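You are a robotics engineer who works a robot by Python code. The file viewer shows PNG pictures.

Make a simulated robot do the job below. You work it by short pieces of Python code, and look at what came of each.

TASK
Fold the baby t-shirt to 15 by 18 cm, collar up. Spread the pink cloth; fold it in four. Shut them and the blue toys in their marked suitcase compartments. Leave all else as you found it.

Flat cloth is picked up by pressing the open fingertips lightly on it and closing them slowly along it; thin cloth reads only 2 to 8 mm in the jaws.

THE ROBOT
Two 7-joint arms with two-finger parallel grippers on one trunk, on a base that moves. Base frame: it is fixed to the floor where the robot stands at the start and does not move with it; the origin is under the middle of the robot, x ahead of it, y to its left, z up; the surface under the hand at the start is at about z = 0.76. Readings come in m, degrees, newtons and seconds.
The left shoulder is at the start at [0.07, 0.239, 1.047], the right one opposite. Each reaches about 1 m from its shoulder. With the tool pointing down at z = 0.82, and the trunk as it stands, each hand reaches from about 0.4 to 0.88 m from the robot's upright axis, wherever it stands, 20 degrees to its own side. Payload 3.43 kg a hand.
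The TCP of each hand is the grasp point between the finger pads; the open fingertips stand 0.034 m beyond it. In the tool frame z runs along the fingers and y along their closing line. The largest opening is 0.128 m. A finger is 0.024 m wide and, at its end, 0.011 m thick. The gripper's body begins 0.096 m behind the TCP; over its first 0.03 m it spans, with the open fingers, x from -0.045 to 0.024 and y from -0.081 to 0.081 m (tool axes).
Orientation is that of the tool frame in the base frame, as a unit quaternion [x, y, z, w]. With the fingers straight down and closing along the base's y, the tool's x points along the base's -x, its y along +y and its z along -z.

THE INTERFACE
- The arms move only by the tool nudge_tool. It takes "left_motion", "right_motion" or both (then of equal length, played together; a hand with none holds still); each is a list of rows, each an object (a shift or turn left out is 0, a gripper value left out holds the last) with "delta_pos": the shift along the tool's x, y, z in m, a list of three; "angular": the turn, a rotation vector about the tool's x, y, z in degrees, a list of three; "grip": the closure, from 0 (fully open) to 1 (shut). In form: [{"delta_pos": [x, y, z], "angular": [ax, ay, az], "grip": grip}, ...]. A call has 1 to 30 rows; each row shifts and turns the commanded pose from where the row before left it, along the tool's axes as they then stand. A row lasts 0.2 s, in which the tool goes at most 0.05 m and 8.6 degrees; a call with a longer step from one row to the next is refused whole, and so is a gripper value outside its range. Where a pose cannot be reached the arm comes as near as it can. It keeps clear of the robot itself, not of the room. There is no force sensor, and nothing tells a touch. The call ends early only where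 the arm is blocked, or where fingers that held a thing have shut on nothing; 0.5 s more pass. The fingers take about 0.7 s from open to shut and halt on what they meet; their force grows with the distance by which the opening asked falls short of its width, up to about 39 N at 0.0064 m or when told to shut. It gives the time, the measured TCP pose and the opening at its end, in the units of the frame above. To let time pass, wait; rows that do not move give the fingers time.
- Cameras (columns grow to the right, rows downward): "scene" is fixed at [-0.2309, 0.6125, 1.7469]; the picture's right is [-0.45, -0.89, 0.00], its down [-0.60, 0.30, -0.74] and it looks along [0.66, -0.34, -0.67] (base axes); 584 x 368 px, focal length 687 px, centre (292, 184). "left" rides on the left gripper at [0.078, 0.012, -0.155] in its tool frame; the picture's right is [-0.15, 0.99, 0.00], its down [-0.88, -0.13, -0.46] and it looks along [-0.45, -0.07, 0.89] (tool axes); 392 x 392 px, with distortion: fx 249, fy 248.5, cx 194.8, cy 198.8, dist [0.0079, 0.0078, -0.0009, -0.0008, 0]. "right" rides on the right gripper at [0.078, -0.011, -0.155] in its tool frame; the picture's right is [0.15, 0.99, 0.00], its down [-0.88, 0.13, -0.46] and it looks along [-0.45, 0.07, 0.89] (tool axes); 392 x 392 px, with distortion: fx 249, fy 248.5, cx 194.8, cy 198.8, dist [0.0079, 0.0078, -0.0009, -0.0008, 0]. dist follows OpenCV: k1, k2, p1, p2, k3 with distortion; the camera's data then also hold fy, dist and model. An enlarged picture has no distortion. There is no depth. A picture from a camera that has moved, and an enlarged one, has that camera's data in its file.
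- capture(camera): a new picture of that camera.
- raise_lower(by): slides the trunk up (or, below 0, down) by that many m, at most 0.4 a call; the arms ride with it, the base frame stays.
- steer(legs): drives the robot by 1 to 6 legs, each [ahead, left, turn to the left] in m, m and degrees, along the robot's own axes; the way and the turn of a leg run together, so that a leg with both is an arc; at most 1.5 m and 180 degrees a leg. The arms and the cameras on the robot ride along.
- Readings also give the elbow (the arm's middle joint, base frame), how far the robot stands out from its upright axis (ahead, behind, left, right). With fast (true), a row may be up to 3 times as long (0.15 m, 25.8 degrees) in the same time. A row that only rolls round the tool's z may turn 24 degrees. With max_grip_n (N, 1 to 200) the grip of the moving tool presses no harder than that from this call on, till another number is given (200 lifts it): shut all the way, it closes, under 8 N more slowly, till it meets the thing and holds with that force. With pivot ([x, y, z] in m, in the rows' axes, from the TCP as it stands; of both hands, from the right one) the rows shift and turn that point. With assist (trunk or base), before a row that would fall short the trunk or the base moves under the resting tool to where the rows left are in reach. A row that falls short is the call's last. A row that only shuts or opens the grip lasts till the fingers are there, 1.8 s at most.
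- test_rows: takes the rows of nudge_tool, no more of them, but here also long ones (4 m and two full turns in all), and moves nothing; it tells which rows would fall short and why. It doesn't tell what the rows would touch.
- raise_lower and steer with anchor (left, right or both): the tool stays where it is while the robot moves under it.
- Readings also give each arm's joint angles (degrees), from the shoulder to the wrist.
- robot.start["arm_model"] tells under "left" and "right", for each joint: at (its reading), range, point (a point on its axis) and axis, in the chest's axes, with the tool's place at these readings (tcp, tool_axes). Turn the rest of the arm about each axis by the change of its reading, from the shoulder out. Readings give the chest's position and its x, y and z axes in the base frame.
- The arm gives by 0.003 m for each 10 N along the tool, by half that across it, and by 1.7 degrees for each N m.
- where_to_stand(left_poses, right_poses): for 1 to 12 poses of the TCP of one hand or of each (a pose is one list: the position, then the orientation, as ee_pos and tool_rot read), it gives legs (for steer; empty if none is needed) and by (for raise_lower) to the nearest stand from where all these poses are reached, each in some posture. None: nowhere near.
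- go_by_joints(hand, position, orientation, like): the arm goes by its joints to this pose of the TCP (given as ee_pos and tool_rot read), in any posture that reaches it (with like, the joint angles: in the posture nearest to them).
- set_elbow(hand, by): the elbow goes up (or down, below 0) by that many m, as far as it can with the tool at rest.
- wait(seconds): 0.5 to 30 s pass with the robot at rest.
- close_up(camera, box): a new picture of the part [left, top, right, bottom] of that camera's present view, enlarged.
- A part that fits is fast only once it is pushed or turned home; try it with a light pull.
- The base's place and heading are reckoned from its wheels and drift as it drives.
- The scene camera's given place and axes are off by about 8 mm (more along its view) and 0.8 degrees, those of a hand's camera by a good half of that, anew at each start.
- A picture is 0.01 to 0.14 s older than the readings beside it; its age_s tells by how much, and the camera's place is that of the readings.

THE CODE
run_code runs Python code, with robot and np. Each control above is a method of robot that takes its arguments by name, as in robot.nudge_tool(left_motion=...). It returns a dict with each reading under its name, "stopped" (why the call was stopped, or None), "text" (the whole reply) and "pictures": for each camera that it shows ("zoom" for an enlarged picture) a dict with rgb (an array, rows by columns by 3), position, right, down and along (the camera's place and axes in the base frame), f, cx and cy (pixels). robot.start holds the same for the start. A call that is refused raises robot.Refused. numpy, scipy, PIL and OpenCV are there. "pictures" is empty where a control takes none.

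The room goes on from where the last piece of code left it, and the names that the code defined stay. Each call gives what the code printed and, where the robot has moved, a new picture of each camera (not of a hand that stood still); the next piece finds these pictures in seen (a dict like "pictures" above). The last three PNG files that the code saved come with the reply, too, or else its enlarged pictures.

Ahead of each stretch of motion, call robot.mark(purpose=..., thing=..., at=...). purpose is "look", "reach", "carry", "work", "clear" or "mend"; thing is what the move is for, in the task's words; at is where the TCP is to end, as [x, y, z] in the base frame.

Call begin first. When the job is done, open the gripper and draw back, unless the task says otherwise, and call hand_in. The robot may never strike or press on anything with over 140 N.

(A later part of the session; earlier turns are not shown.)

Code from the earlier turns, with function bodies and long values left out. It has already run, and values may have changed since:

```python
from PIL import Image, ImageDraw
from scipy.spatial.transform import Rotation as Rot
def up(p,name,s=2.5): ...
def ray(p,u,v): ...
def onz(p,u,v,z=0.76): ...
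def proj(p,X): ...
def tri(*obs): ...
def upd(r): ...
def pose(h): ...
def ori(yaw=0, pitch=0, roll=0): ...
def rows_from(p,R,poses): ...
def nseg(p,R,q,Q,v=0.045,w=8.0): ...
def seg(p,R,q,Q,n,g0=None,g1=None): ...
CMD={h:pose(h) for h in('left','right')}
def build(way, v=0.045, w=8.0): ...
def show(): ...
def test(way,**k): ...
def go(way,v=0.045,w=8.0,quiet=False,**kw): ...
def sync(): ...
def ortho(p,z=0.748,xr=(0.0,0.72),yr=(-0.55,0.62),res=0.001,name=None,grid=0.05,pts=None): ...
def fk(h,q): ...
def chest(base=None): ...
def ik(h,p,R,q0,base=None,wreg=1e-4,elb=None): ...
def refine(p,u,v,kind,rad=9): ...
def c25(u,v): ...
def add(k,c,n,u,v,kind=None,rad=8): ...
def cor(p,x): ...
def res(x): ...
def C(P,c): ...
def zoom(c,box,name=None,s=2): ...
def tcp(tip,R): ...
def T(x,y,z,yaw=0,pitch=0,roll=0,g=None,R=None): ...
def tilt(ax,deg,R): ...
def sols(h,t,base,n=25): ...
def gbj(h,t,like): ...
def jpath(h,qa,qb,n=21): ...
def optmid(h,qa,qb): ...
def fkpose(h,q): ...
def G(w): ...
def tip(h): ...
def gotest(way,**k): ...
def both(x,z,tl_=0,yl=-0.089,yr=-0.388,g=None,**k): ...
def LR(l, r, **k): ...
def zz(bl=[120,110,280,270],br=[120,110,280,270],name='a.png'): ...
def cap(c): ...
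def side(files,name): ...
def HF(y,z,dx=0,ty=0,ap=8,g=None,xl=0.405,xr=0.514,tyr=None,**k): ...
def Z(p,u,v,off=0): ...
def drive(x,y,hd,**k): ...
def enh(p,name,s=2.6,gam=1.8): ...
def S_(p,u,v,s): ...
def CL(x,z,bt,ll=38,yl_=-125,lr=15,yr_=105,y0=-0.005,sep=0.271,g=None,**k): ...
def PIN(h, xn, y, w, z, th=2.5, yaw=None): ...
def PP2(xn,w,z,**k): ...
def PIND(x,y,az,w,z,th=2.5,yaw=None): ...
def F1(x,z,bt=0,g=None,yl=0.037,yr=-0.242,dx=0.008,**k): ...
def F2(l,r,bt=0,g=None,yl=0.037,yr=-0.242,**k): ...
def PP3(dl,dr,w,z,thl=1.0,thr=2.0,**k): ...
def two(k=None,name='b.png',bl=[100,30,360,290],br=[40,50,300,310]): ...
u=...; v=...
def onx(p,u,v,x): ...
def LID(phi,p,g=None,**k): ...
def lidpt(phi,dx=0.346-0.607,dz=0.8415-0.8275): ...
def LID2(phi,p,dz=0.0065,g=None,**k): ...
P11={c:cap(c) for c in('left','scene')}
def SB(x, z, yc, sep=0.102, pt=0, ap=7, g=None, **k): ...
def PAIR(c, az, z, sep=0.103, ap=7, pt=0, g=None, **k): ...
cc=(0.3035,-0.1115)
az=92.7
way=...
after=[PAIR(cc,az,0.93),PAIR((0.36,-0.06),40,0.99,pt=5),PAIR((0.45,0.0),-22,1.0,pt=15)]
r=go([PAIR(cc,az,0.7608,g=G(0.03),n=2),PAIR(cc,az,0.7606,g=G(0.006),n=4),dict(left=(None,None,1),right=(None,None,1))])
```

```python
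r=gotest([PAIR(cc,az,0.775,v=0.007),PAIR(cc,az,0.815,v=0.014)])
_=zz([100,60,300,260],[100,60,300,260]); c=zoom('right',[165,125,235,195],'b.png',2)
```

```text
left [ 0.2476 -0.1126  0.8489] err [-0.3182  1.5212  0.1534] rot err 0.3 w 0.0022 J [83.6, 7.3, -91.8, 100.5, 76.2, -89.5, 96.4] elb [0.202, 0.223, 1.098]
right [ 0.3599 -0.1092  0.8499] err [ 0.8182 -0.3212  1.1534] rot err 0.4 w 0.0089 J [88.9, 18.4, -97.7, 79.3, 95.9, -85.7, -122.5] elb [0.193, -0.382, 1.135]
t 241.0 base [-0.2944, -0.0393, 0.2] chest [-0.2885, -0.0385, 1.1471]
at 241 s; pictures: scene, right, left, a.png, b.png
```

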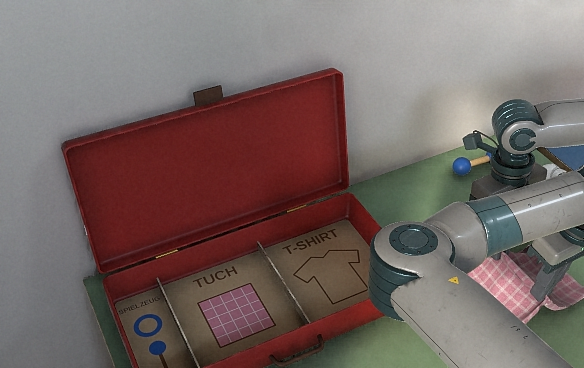

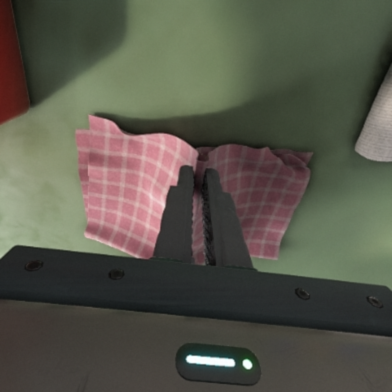

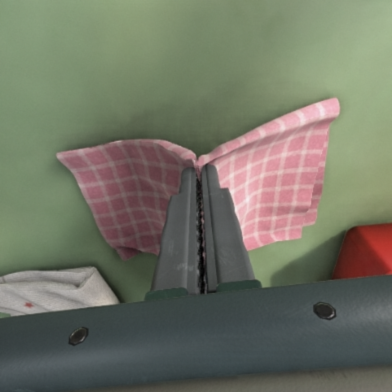

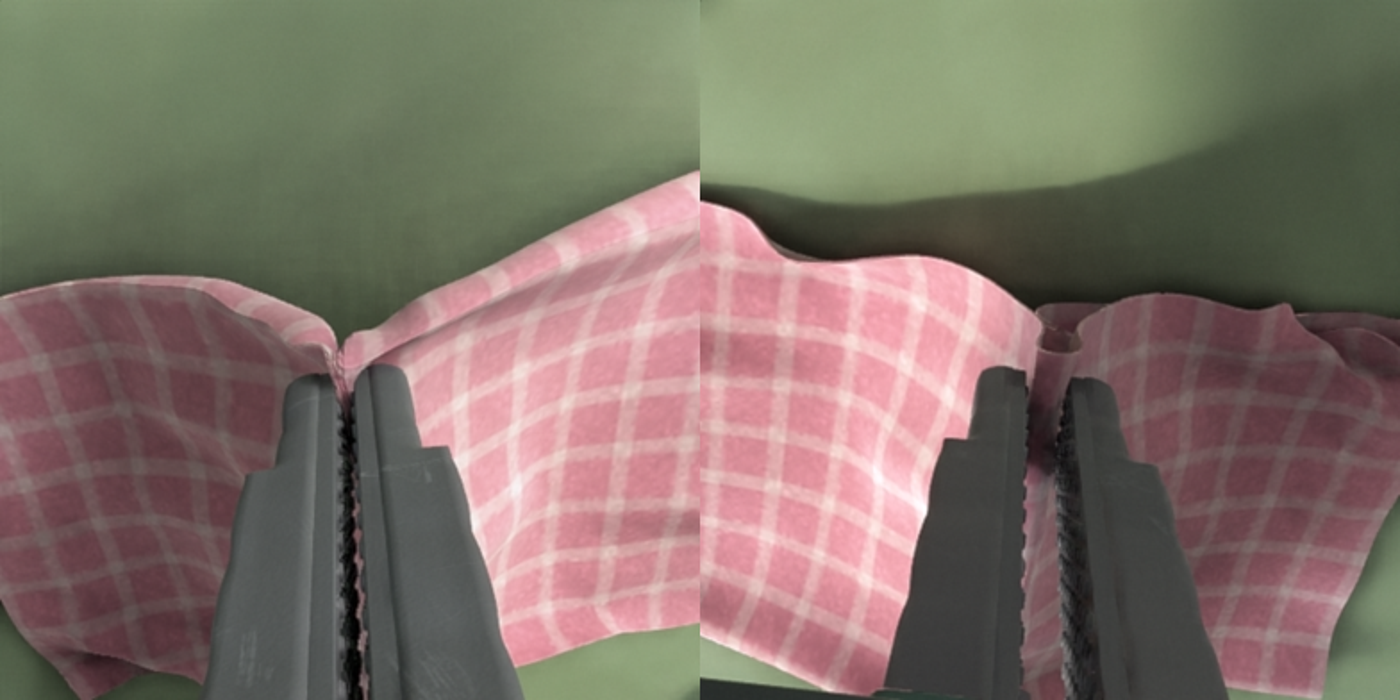

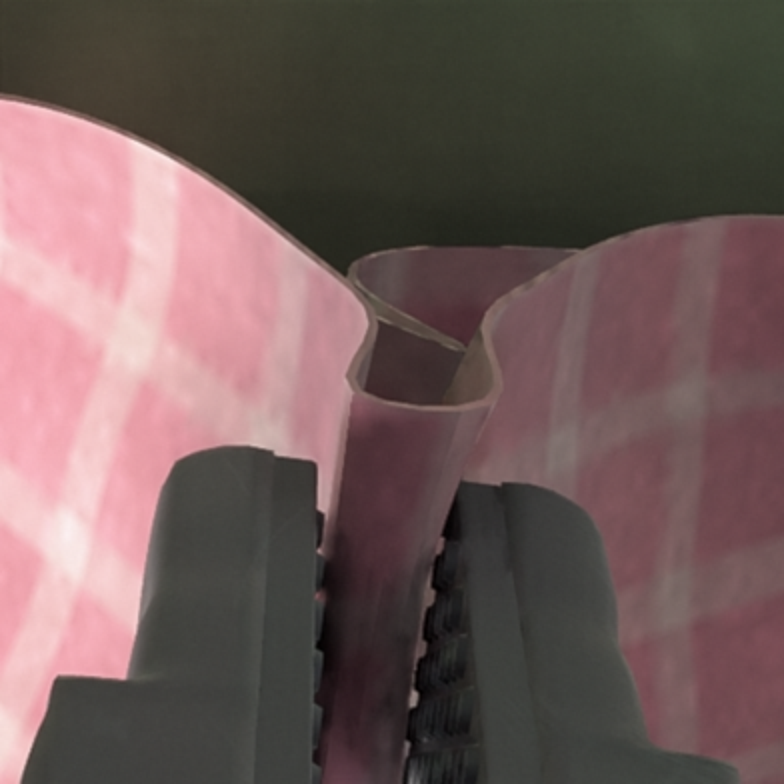

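```python
def PAIR2(c,az,zl,zr,sep=0.103,apl=13,apr=0,pt=0,gl=None,gr=None,dfl=0,dfr=0,**k):
    Rz=Rot.from_euler('z',az,degrees=True); c=np.array([c[0],c[1],0.])
    return dict(left=T(*(c+Rz.apply([dfl,sep/2,zl])),R=Rz*tilt('y',-pt,tilt('x',-apl,ori(-90))),g=gl),right=T(*(c+Rz.apply([dfr,-sep/2,zr])),R=Rz*tilt('y',-pt,tilt('x',apr,ori(90))),g=gr),**k)
robot.mark(purpose='mend',thing='pink cloth',at=[0.355,-0.109,0.795])
r=gotest([PAIR2(cc,az,0.79,0.795,v=0.008),PAIR2(cc,az,0.785,0.795,gr=G(0.06),n=5)])
if r:
    _=zz([100,60,300,260],[100,60,300,260]); c=zoom('right',[150,110,250,210],'b.png',2)
```

```text
left [ 0.2439 -0.1131  0.8178] err [-0.5173  1.1863 -0.3286] rot err 0.2 w 0.0022 J [81.6, 6.9, -95.6, 103.9, 67.3, -88.3, 101.3] elb [0.2, 0.221, 1.081]
right [ 0.3559 -0.1088  0.8295] err [0.9572 0.274  0.5   ] rot err 0.2 w 0.0599 J [87.9, 20.8, -98.9, 86.7, 88.4, -80.1, -116.5] elb [0.187, -0.399, 1.127]
t 243.2 base [-0.2945, -0.0393, 0.2] chest [-0.2886, -0.0387, 1.1471]
at 243 s; pictures: scene, right, left, a.png, b.png
```

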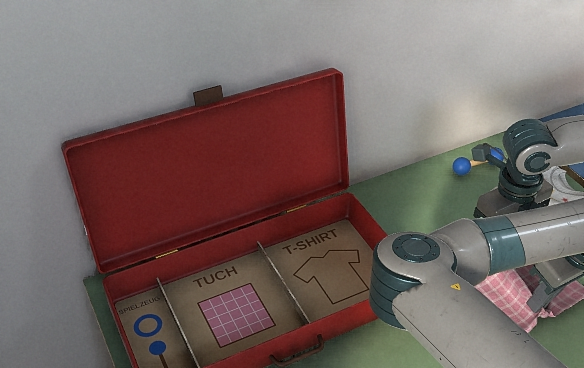

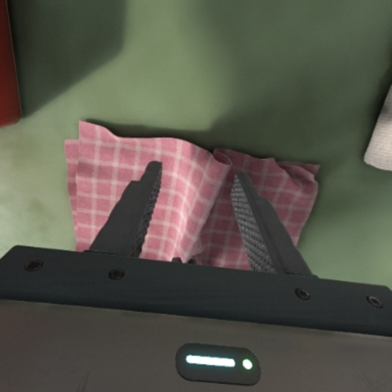

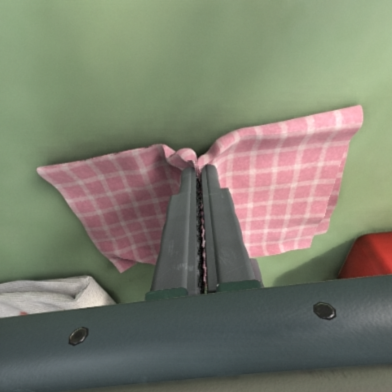

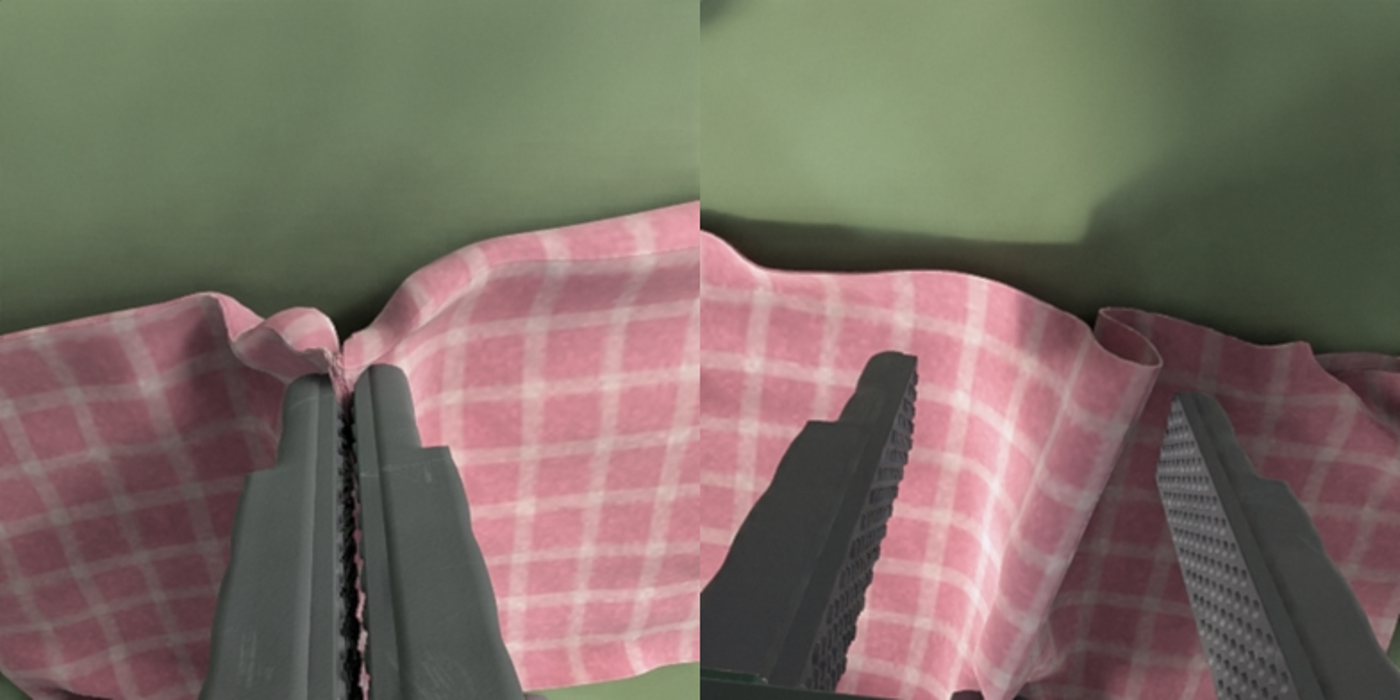

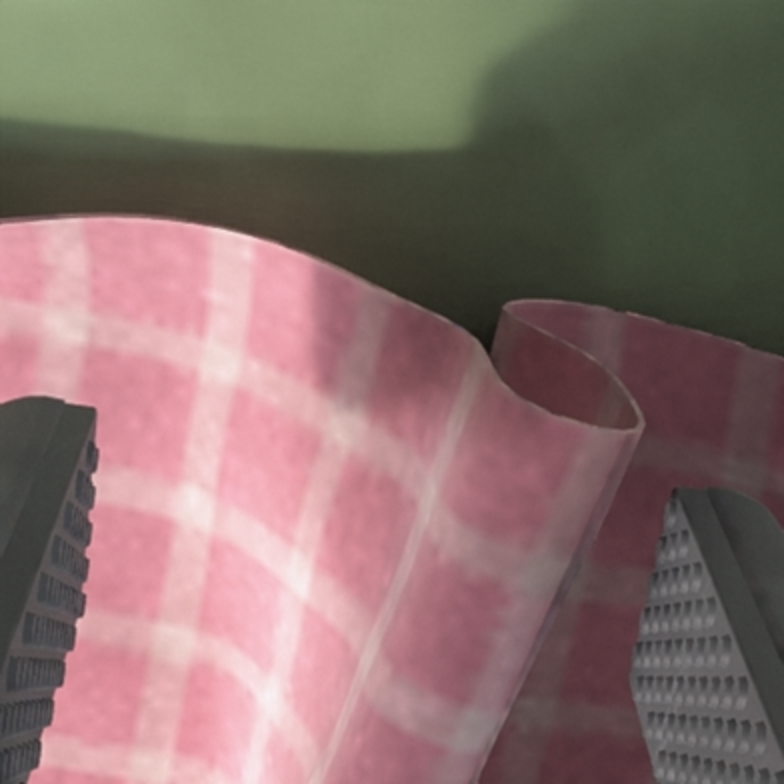

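```python
print(onz(*S_(c,505,303,2),0.768),onz(*S_(c,480,345,2),0.778),onz(*S_(c,640,425,2),0.783),onz(*S_(c,100,217,2),0.768))
za,zb=_
print(onz(*Z(za,212,293),0.77),onz(*Z(za,480,243),0.77))
```

```text
[ 0.3765 -0.1204  0.768 ] [ 0.3739 -0.1175  0.778 ] [ 0.3699 -0.1363  0.783 ] [ 0.3774 -0.0731  0.768 ]
[ 0.2245 -0.1396  0.77  ] [ 0.2201 -0.0826  0.77  ]
at 243 s; pictures: none, as the robot has not moved
```

```python
Rr=ori(182.7)
lp=PAIR2(cc,az,0.780,0.795)['left']
r=gotest([dict(left=lp,right=T(0.351,-0.119,0.79,R=Rr,g=G(0.048)),n=2),dict(right=T(0.351,-0.119,0.768,R=Rr),v=0.008),dict(right=T(0.351,-0.119,0.7598,R=Rr),v=0.004)],quiet=True)
print(tip('right'))
c=zoom('right',[130,100,270,240],'b.png',2)
r=go([dict(right=T(0.351,-0.119,0.7602,R=Rr,g=G(0.006)),n=8),dict(right=(None,None,1))])
c=zoom('right',[160,120,240,200],'a.png',2)
```

```text
[ 0.3518 -0.1187  0.7618]
left [ 0.2438 -0.1131  0.8127] err [-0.6173  1.1863 -0.4286] rot err 0.2 w 0.0022 J [81.1, 6.9, -95.9, 103.7, 66.8, -88.0, 101.2] elb [0.199, 0.221, 1.078]
right [ 0.3516 -0.1187  0.7961] err [0.6 0.3 1.9] rot err 0.1 w 0.0104 J [85.0, 21.7, -99.8, 87.0, 85.6, -78.1, -116.5] elb [0.184, -0.406, 1.107]
t 248.6 base [-0.2945, -0.0393, 0.2] chest [-0.289, -0.0387, 1.1471]
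at 249 s; pictures: scene, right, left, b.png, a.png
```

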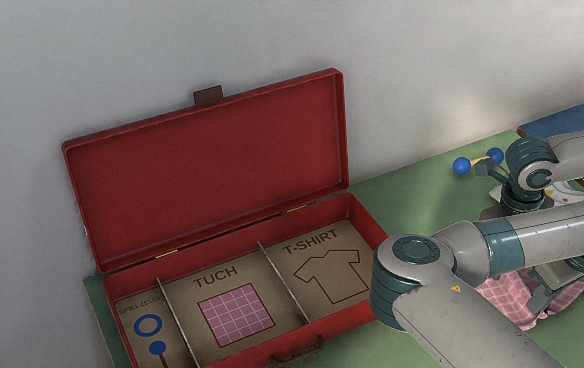

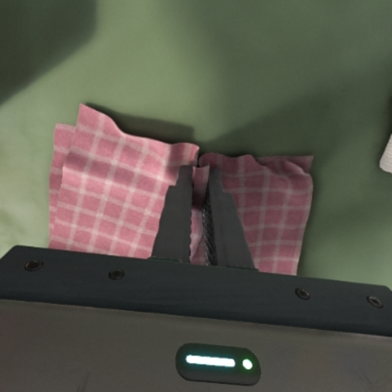

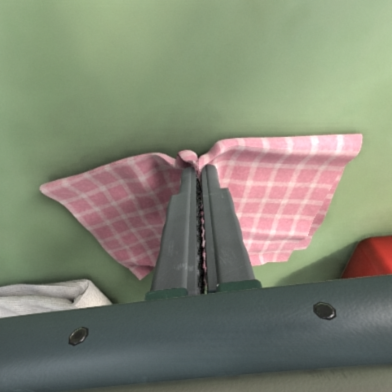

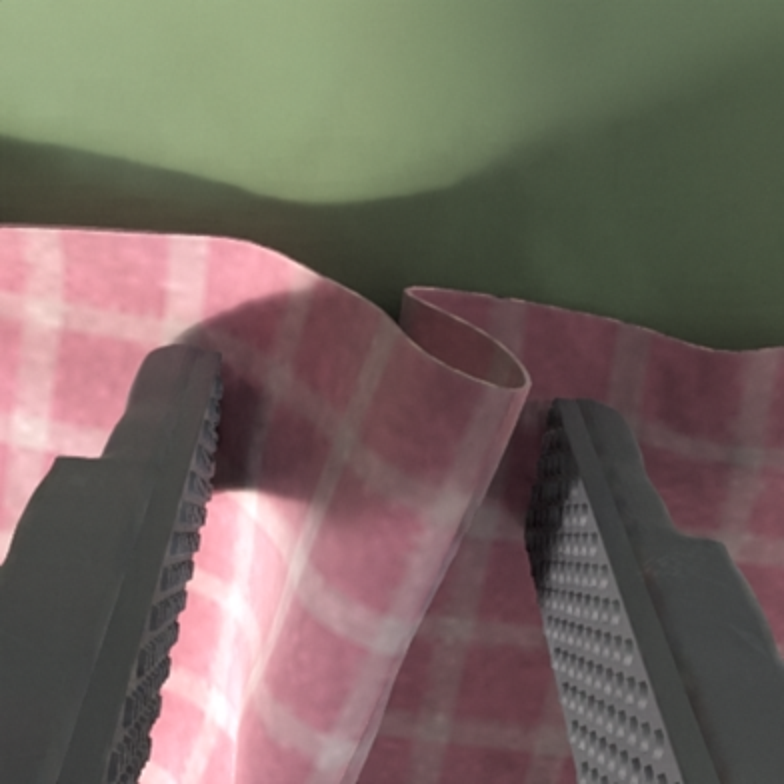

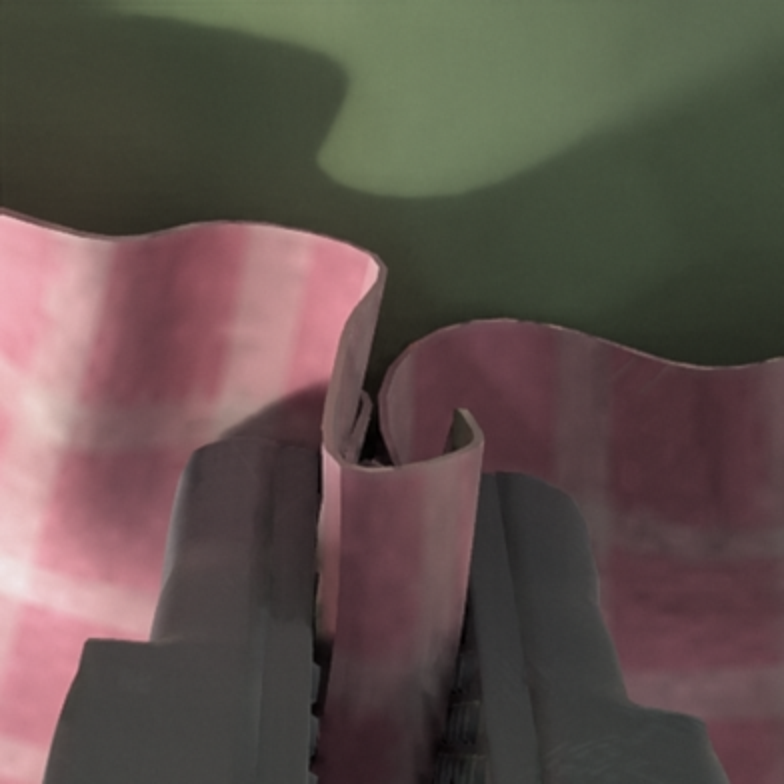

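```python
r=gotest([dict(left=PAIR2(cc,az,0.787,0.795)['left'],right=T(0.352,-0.117,0.775,R=Rr),v=0.006),dict(left=PAIR2(cc,az,0.815,0.795)['left'],right=T(0.353,-0.113,0.805,R=Rr),v=0.012)])
_=zz([100,60,300,260],[60,50,340,330]); c=zoom('right',[160,120,240,200],'b.png',2)
```

```text
left [ 0.244  -0.1129  0.8477] err [-0.4173  1.3863 -0.4286] rot err 0.2 w 0.0022 J [83.6, 7.0, -93.3, 104.9, 69.9, -90.4, 101.2] elb [0.202, 0.222, 1.098]
right [ 0.3534 -0.113   0.8397] err [0.4 0.  0.7] rot err 0.2 w 0.0096 J [88.0, 21.6, -97.6, 88.0, 88.1, -81.5, -116.1] elb [0.186, -0.405, 1.129]
t 250.3 base [-0.2945, -0.0393, 0.2] chest [-0.2887, -0.0387, 1.1471]
at 250 s; pictures: scene, right, left, a.png, b.png
```

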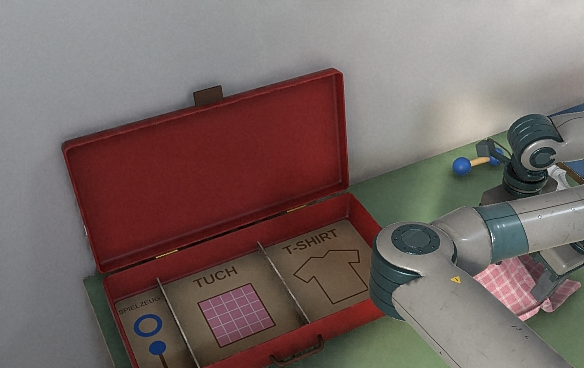

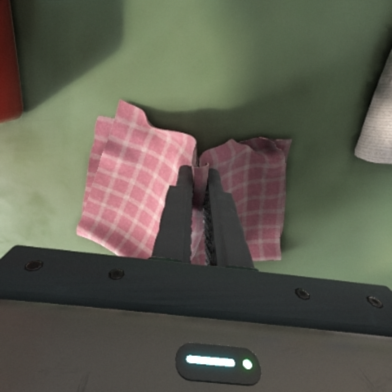

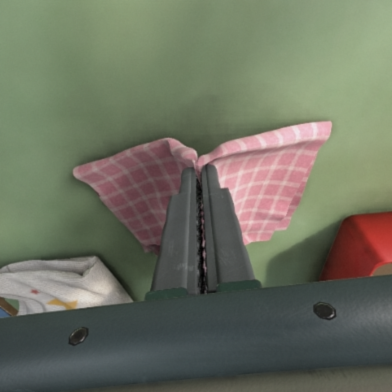

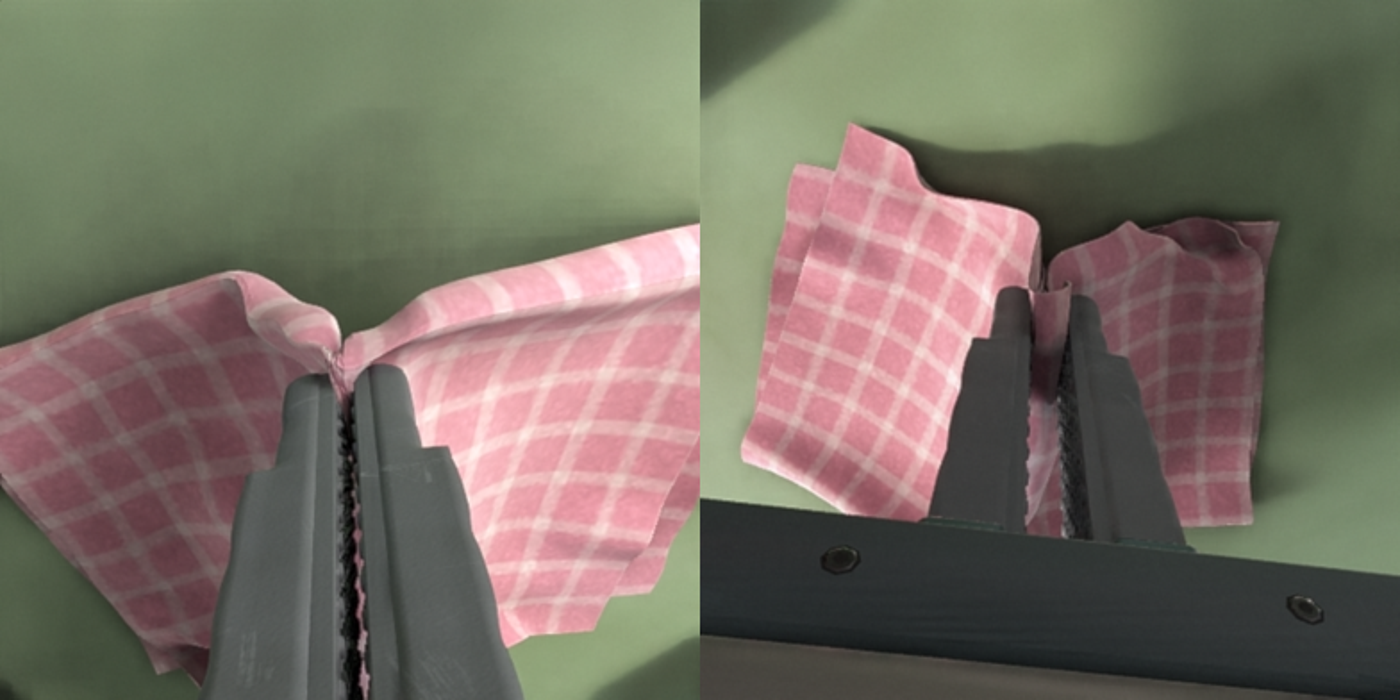

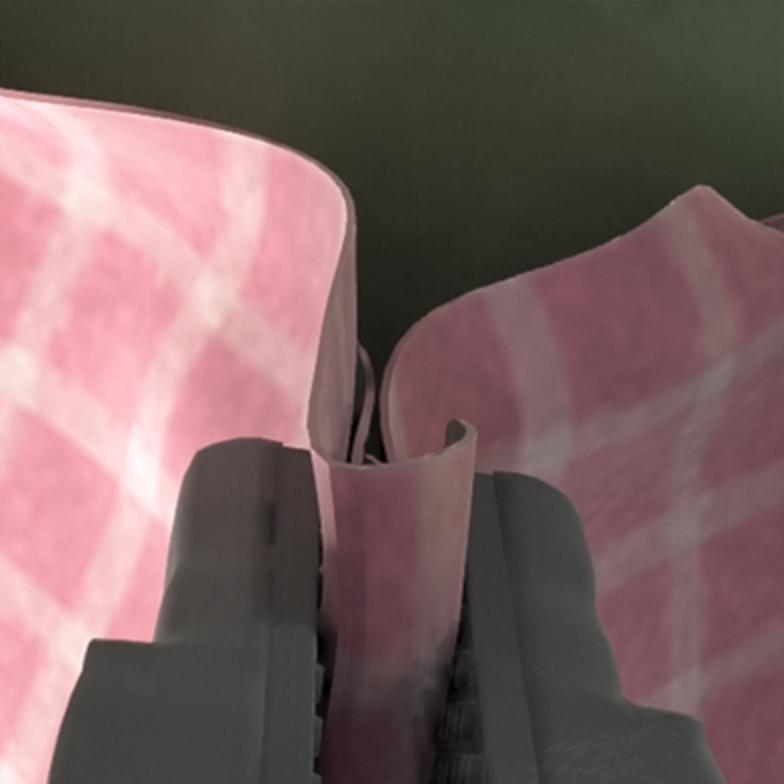

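```python
robot.mark(purpose='work',thing='pink cloth',at=[0.25,-0.11,0.97])
r=gotest([PAIR2(cc,az,0.935,0.922,sep=0.101,apl=10,apr=4,v=0.016)])
_=zz([110,80,290,260],[110,70,290,250]); c=zoom('scene',[470,200,584,330],'b.png',2)
```

```text
left [ 0.2464 -0.1129  0.9687] err [-0.7586  1.257   0.2165] rot err 0.2 w 0.0022 J [93.1, 7.0, -84.5, 103.2, 84.0, -96.7, 98.2] elb [0.204, 0.222, 1.172]
right [ 0.3566 -0.1083  0.9568] err [0.287  0.7094 0.8828] rot err 0.3 w 0.0096 J [97.1, 19.9, -93.7, 83.5, 99.8, -91.5, -119.2] elb [0.187, -0.393, 1.195]
t 252.5 base [-0.2945, -0.0393, 0.2] chest [-0.2885, -0.0387, 1.1453]
at 253 s; pictures: scene, right, left, a.png, b.png
```

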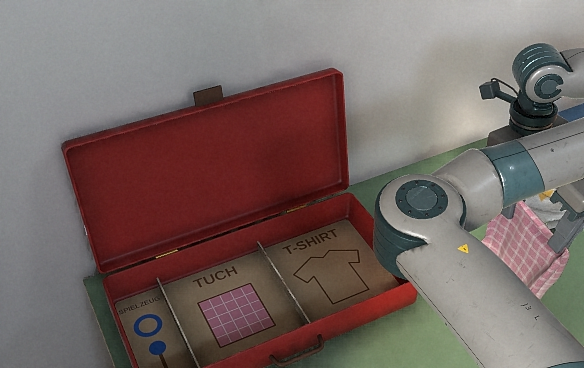

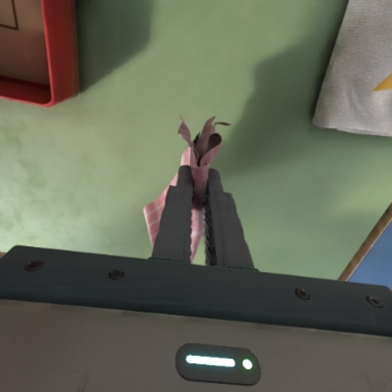

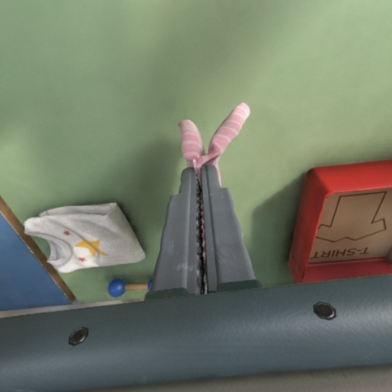

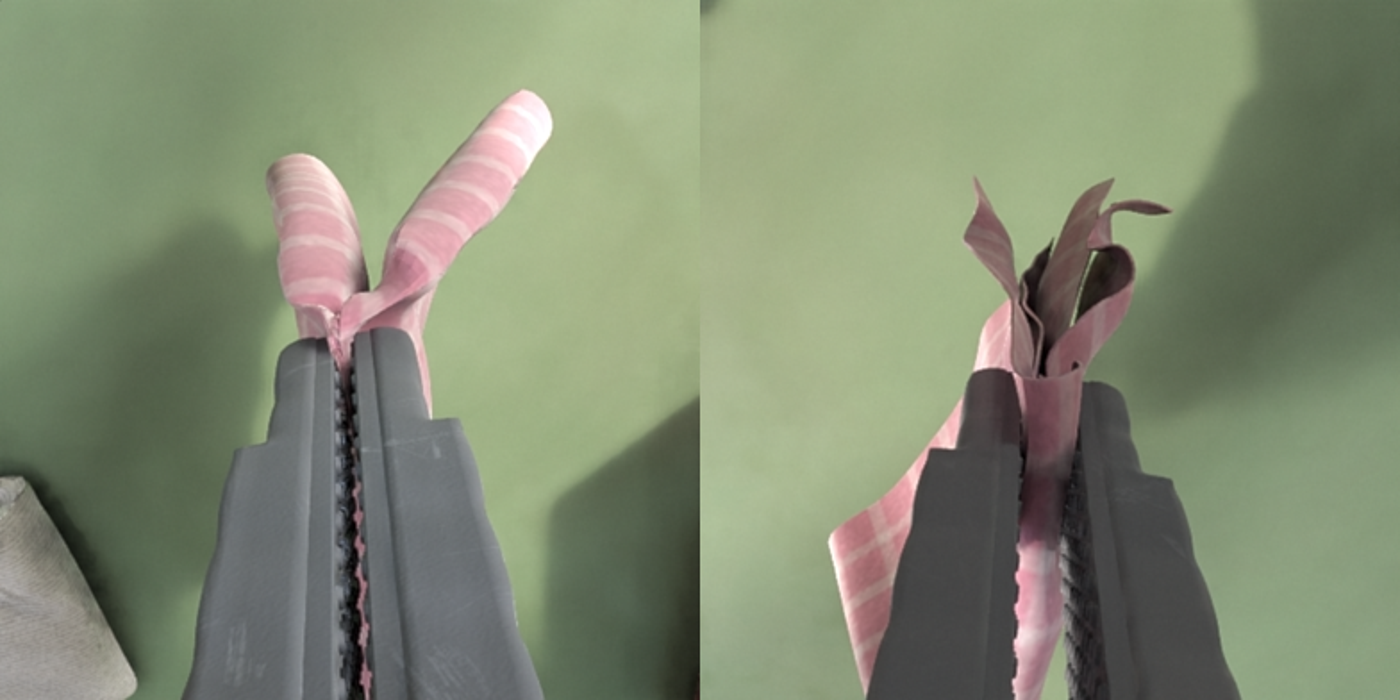

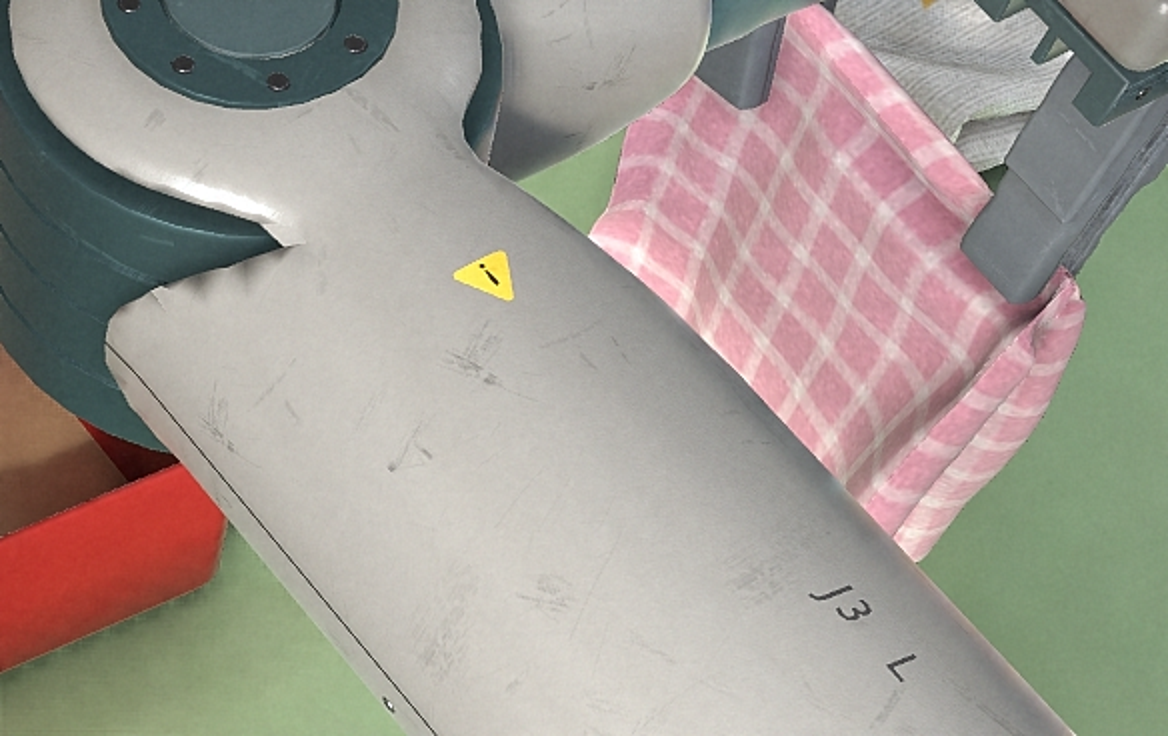

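```python
kwc=dict(sep=0.101,apl=8,apr=6)
robot.mark(purpose='carry',thing='pink cloth',at=[0.42,0.355,0.81])
r=gotest([PAIR2((0.33,-0.09),70,0.985,0.973,pt=2,v=0.025,**kwc),PAIR2((0.39,-0.04),25,1.0,0.988,pt=8,v=0.025,**kwc),PAIR2((0.45,0.0),-22,1.0,0.988,pt=15,v=0.025,**kwc)],w=6)
if r and not r['stopped']:
    cm0={h:(CMD[h][0].copy(),CMD[h][1],pose(h)) for h in CMD}
    r=drive(-0.18,0.02,22.2); show()
    _=zz([90,40,310,260],[90,40,310,260])
```

```text
left [0.4625 0.0558 1.0332] err [-0.1106  1.3255  0.6781] rot err 0.2 w 0.0022 J [93.7, 23.2, -77.6, 73.8, 88.9, -87.1, -62.0] elb [0.181, 0.341, 1.18]
right [ 0.4232 -0.0455  1.0205] err [ 1.5634  1.3395 -0.1616] rot err 0.3 w 0.0041 J [106.3, 12.8, -99.8, 80.4, 91.8, -80.2, -1.4] elb [0.185, -0.341, 1.261]
t 259.0 base [-0.2945, -0.0393, 0.2] chest [-0.2882, -0.0376, 1.1467]
left [0.4886 0.3947 1.0319] err [0. 0. 0.] rot err 0.0 w 0.0022 J [93.7, 23.2, -77.6, 73.8, 88.9, -87.1, -62.1] elb [0.12, 0.552, 1.18]
right [0.4898 0.2862 1.0199] err [0. 0. 0.] rot err 0.0 w 0.0041 J [106.3, 12.7, -99.9, 80.5, 91.6, -80.3, -1.2] elb [0.38, -0.077, 1.261]
t 261.1 base [-0.1801, 0.021, 21.9] chest [-0.1721, 0.0265, 1.1466]
at 262 s; pictures: scene, right, left, a.png
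```

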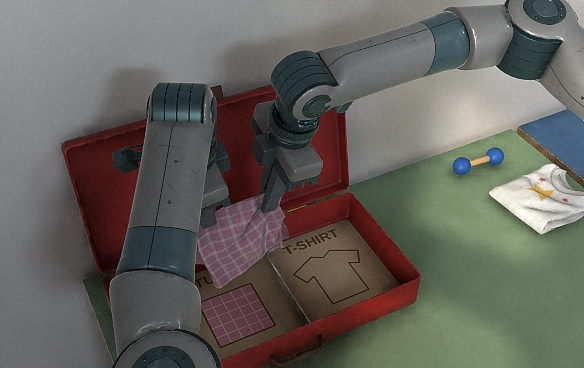

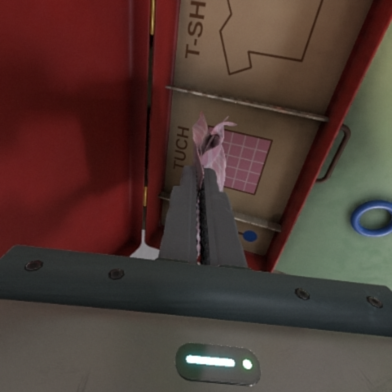

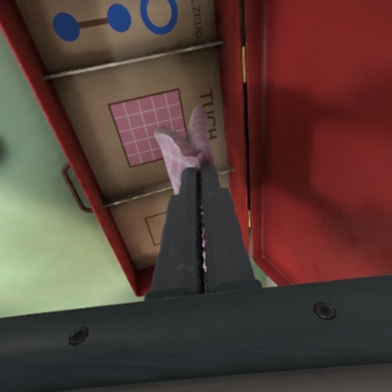

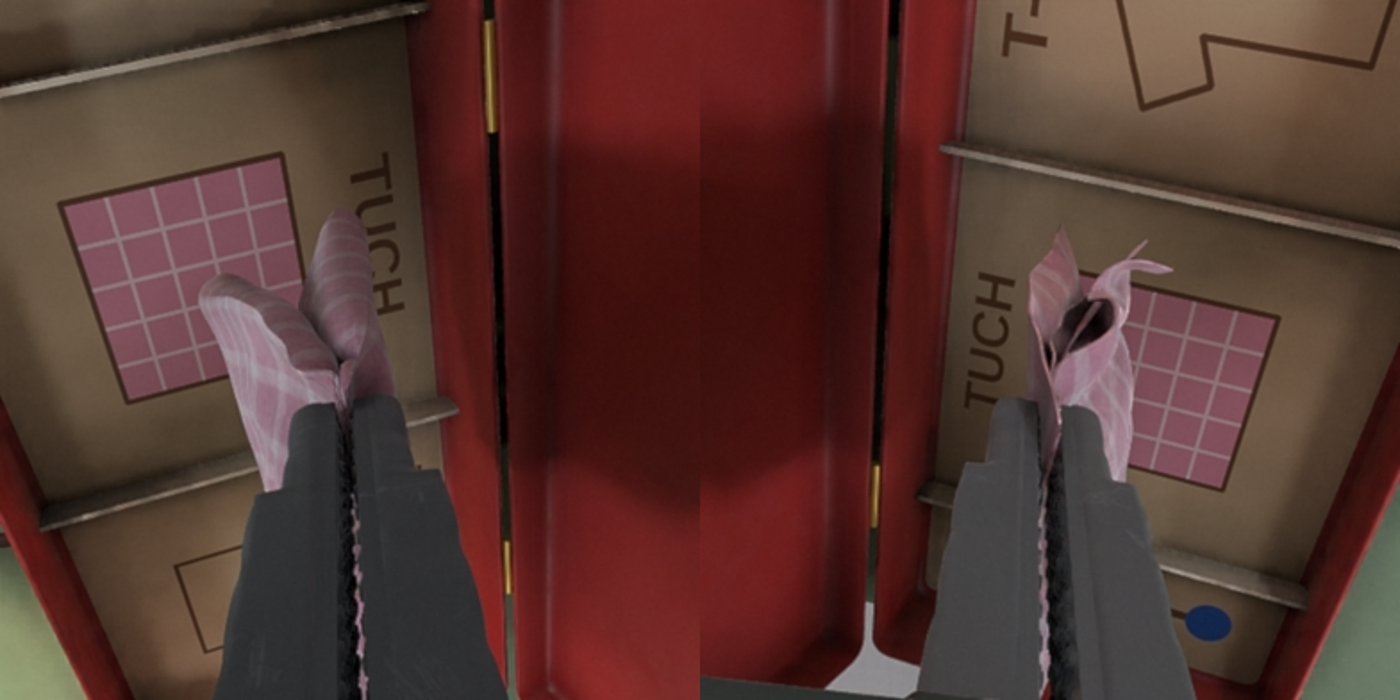

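```python
k=dict(z=0.770,xr=(0.34,0.64),yr=(0.22,0.50),res=0.0005)
ortho(cap('left'),name='a.png',grid=0.02,**k); ortho(cap('right'),name='b.png',grid=0.02,**k); side(['a.png','b.png'],'a.png')
c=zoom('scene',[180,180,310,300],'b.png',2)
```

```text
at 262 s; pictures: a.png, b.png
```

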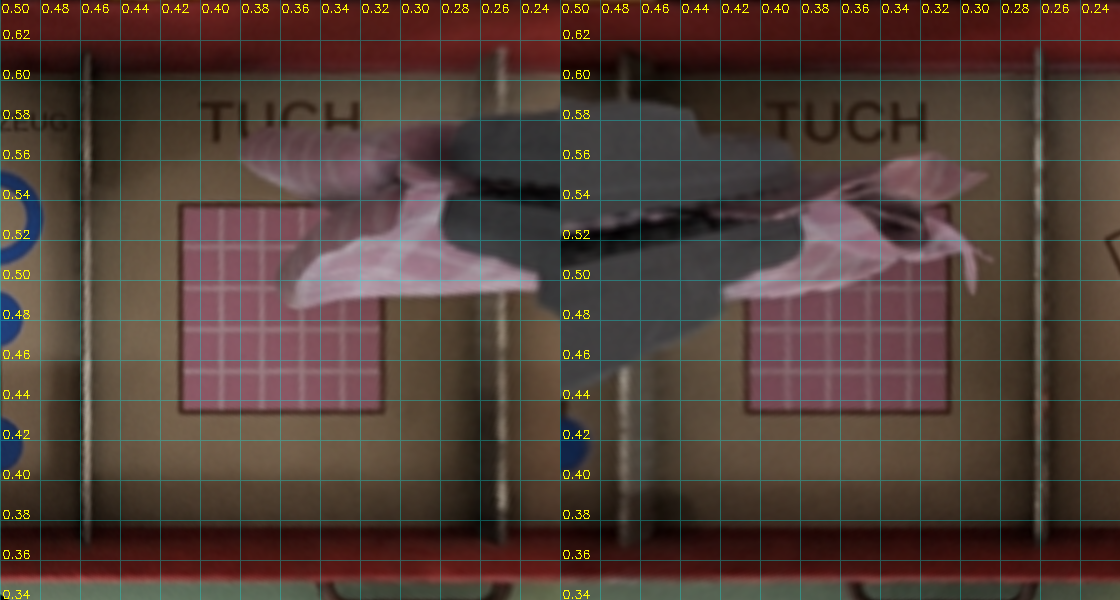

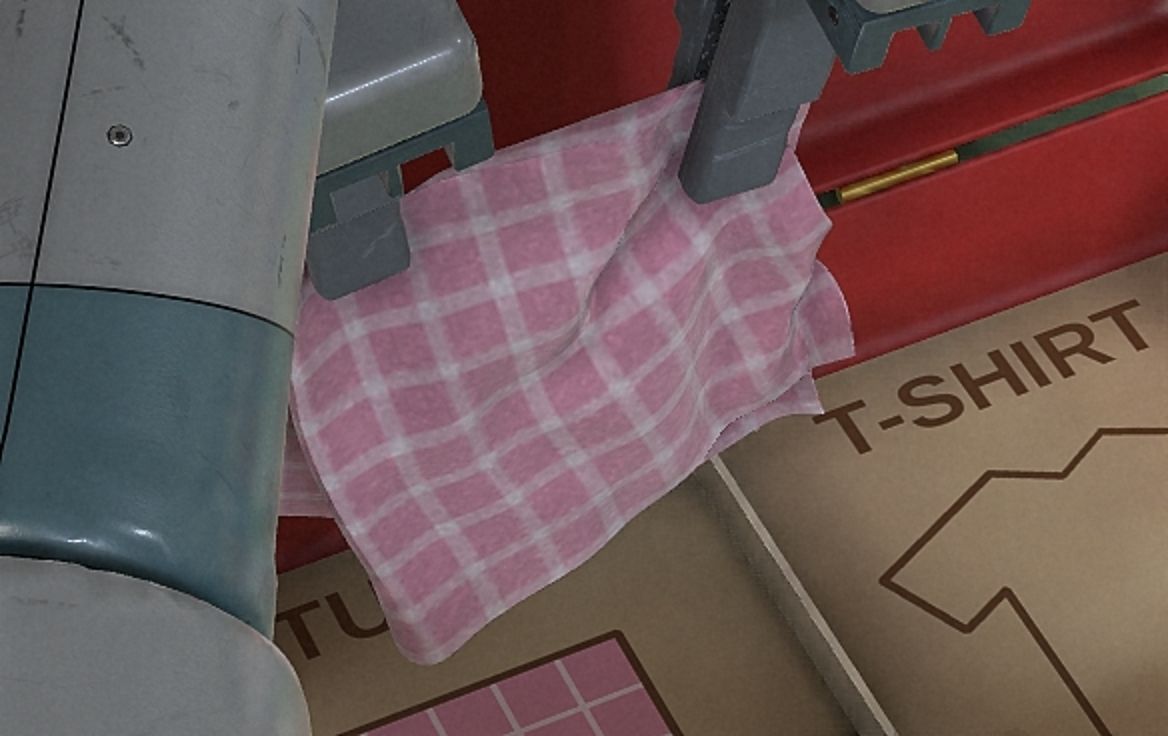

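```python
def LAY(x,z,pt=15,dz=-0.012,dfr=0,yc=0.356,g=None,**k): return PAIR2((x,yc),0,z,z+dz,pt=pt,dfr=dfr,gl=g,gr=g,**kwc,**k)
r=gotest([LAY(0.575,0.95,v=0.02),LAY(0.583,0.918,v=0.012),LAY(0.565,0.897,v=0.012),LAY(0.49,0.833,dz=-0.008,dfr=0.004,v=0.015)])
if r: _=zz([60,40,340,320],[60,40,340,320]); c=zoom('scene',[170,215,330,350],'b.png',2)
```

```text
left [0.4811 0.4095 0.8652] err [-0.1858 -1.7319 -0.3219] rot err 0.2 w 0.0022 J [80.6, 26.2, -81.5, 76.8, 80.7, -75.1, -63.2] elb [0.103, 0.567, 1.087]
right [0.4852 0.3015 0.8585] err [-0.0484 -0.446   0.8384] rot err 0.3 w 0.0041 J [94.0, 10.0, -105.9, 79.7, 80.5, -70.4, 4.2] elb [0.389, -0.0531, 1.168]
t 265.9 base [-0.18, 0.0209, 21.8] chest [-0.1725, 0.0258, 1.1469]
at 266 s; pictures: scene, right, left, a.png, b.png
```

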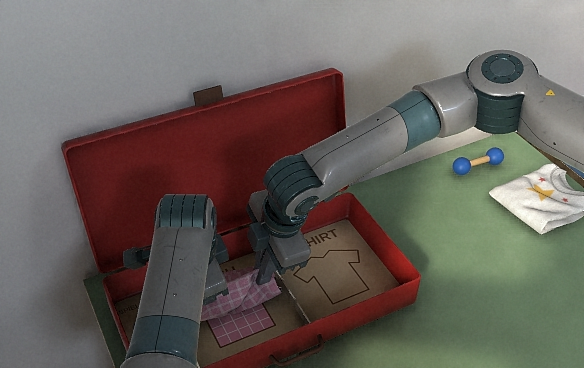

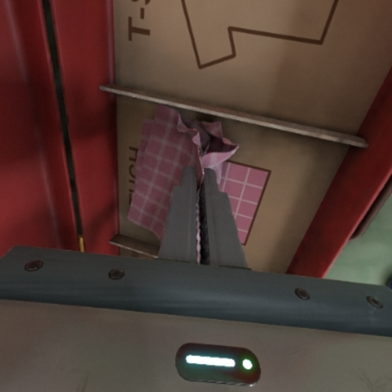

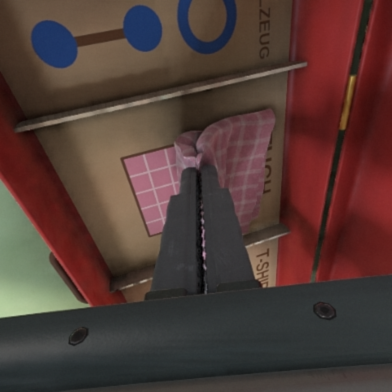

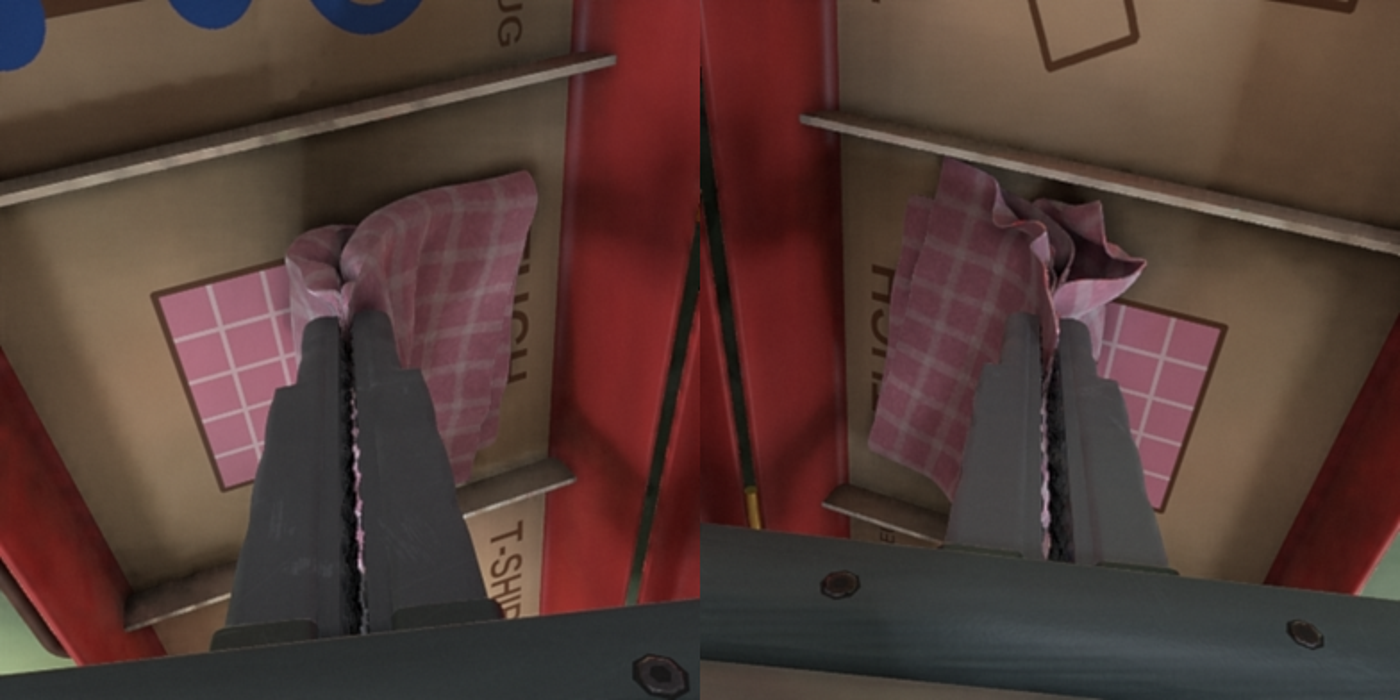

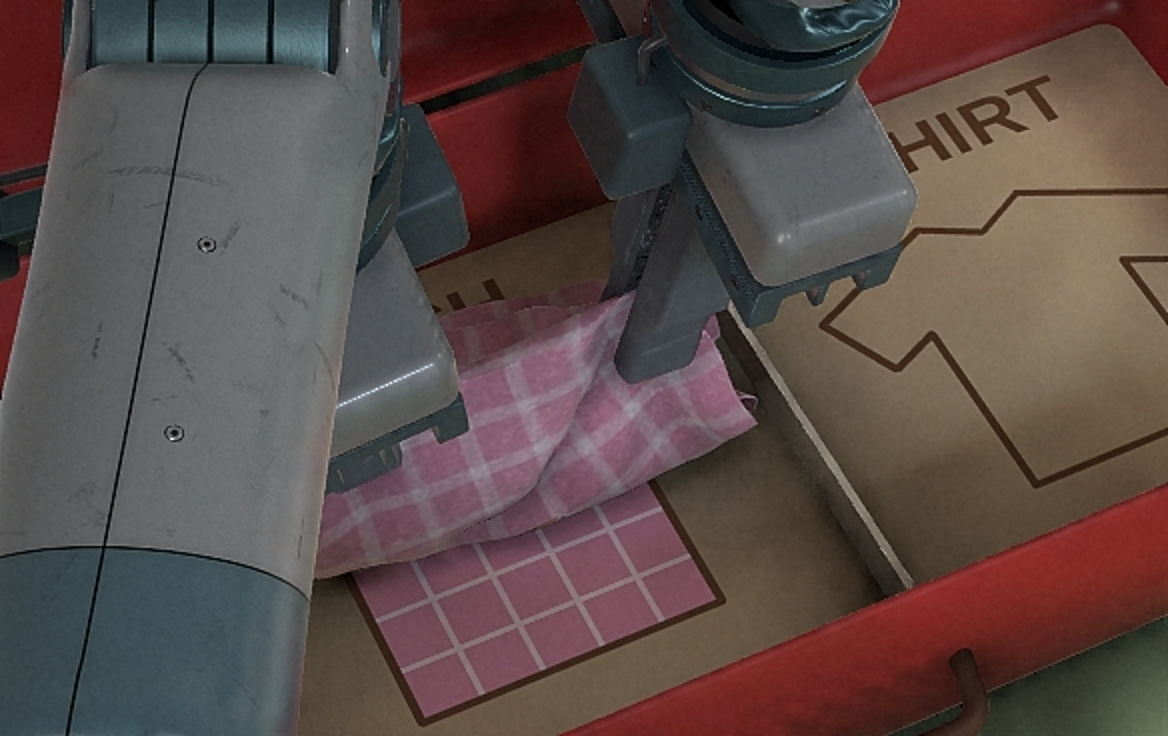

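```python
import inspect
show()
p=cap('scene')
zoom('scene',[150,100,400,300],'z1.png',4)
```

```text
left [0.4811 0.4095 0.8652] err [-0.1858 -1.7319 -0.3219] rot err 0.2 w 0.0022 J [80.6, 26.2, -81.5, 76.8, 80.7, -75.1, -63.2] elb [0.103, 0.567, 1.087]
right [0.4852 0.3015 0.8585] err [-0.0484 -0.446   0.8384] rot err 0.3 w 0.0041 J [94.0, 10.0, -105.9, 79.7, 80.5, -70.4, 4.2] elb [0.389, -0.0531, 1.168]
t 265.9 base [-0.18, 0.0209, 21.8] chest [-0.1725, 0.0258, 1.1469]
at 266 s; pictures: none, as the robot has not moved
```

```python
print(kwc)
p=cap('scene'); up(p,'s.png',2)
l=cap('left'); r=cap('right')
Image.fromarray(np.hstack([l['rgb'],r['rgb']])).resize((1568,784),Image.BICUBIC).save('h.png')
u,v=proj(p,[0.48,0.356,0.80]) if True else (0,0)
print(u,v)
zoom('scene',[int(u-75),int(v-60),int(u+75),int(v+60)],'z1.png',2)
```

```text
{'sep': 0.101, 'apl': 8, 'apr': 6}
Traceback (most recent call last):
  File "code105", line 5, in <module>
    u,v=proj(p,[0.48,0.356,0.80]) if True else (0,0)
    ^^^
ValueError: not enough values to unpack (expected 2, got 1)
at 266 s; pictures: s.png, h.png
```

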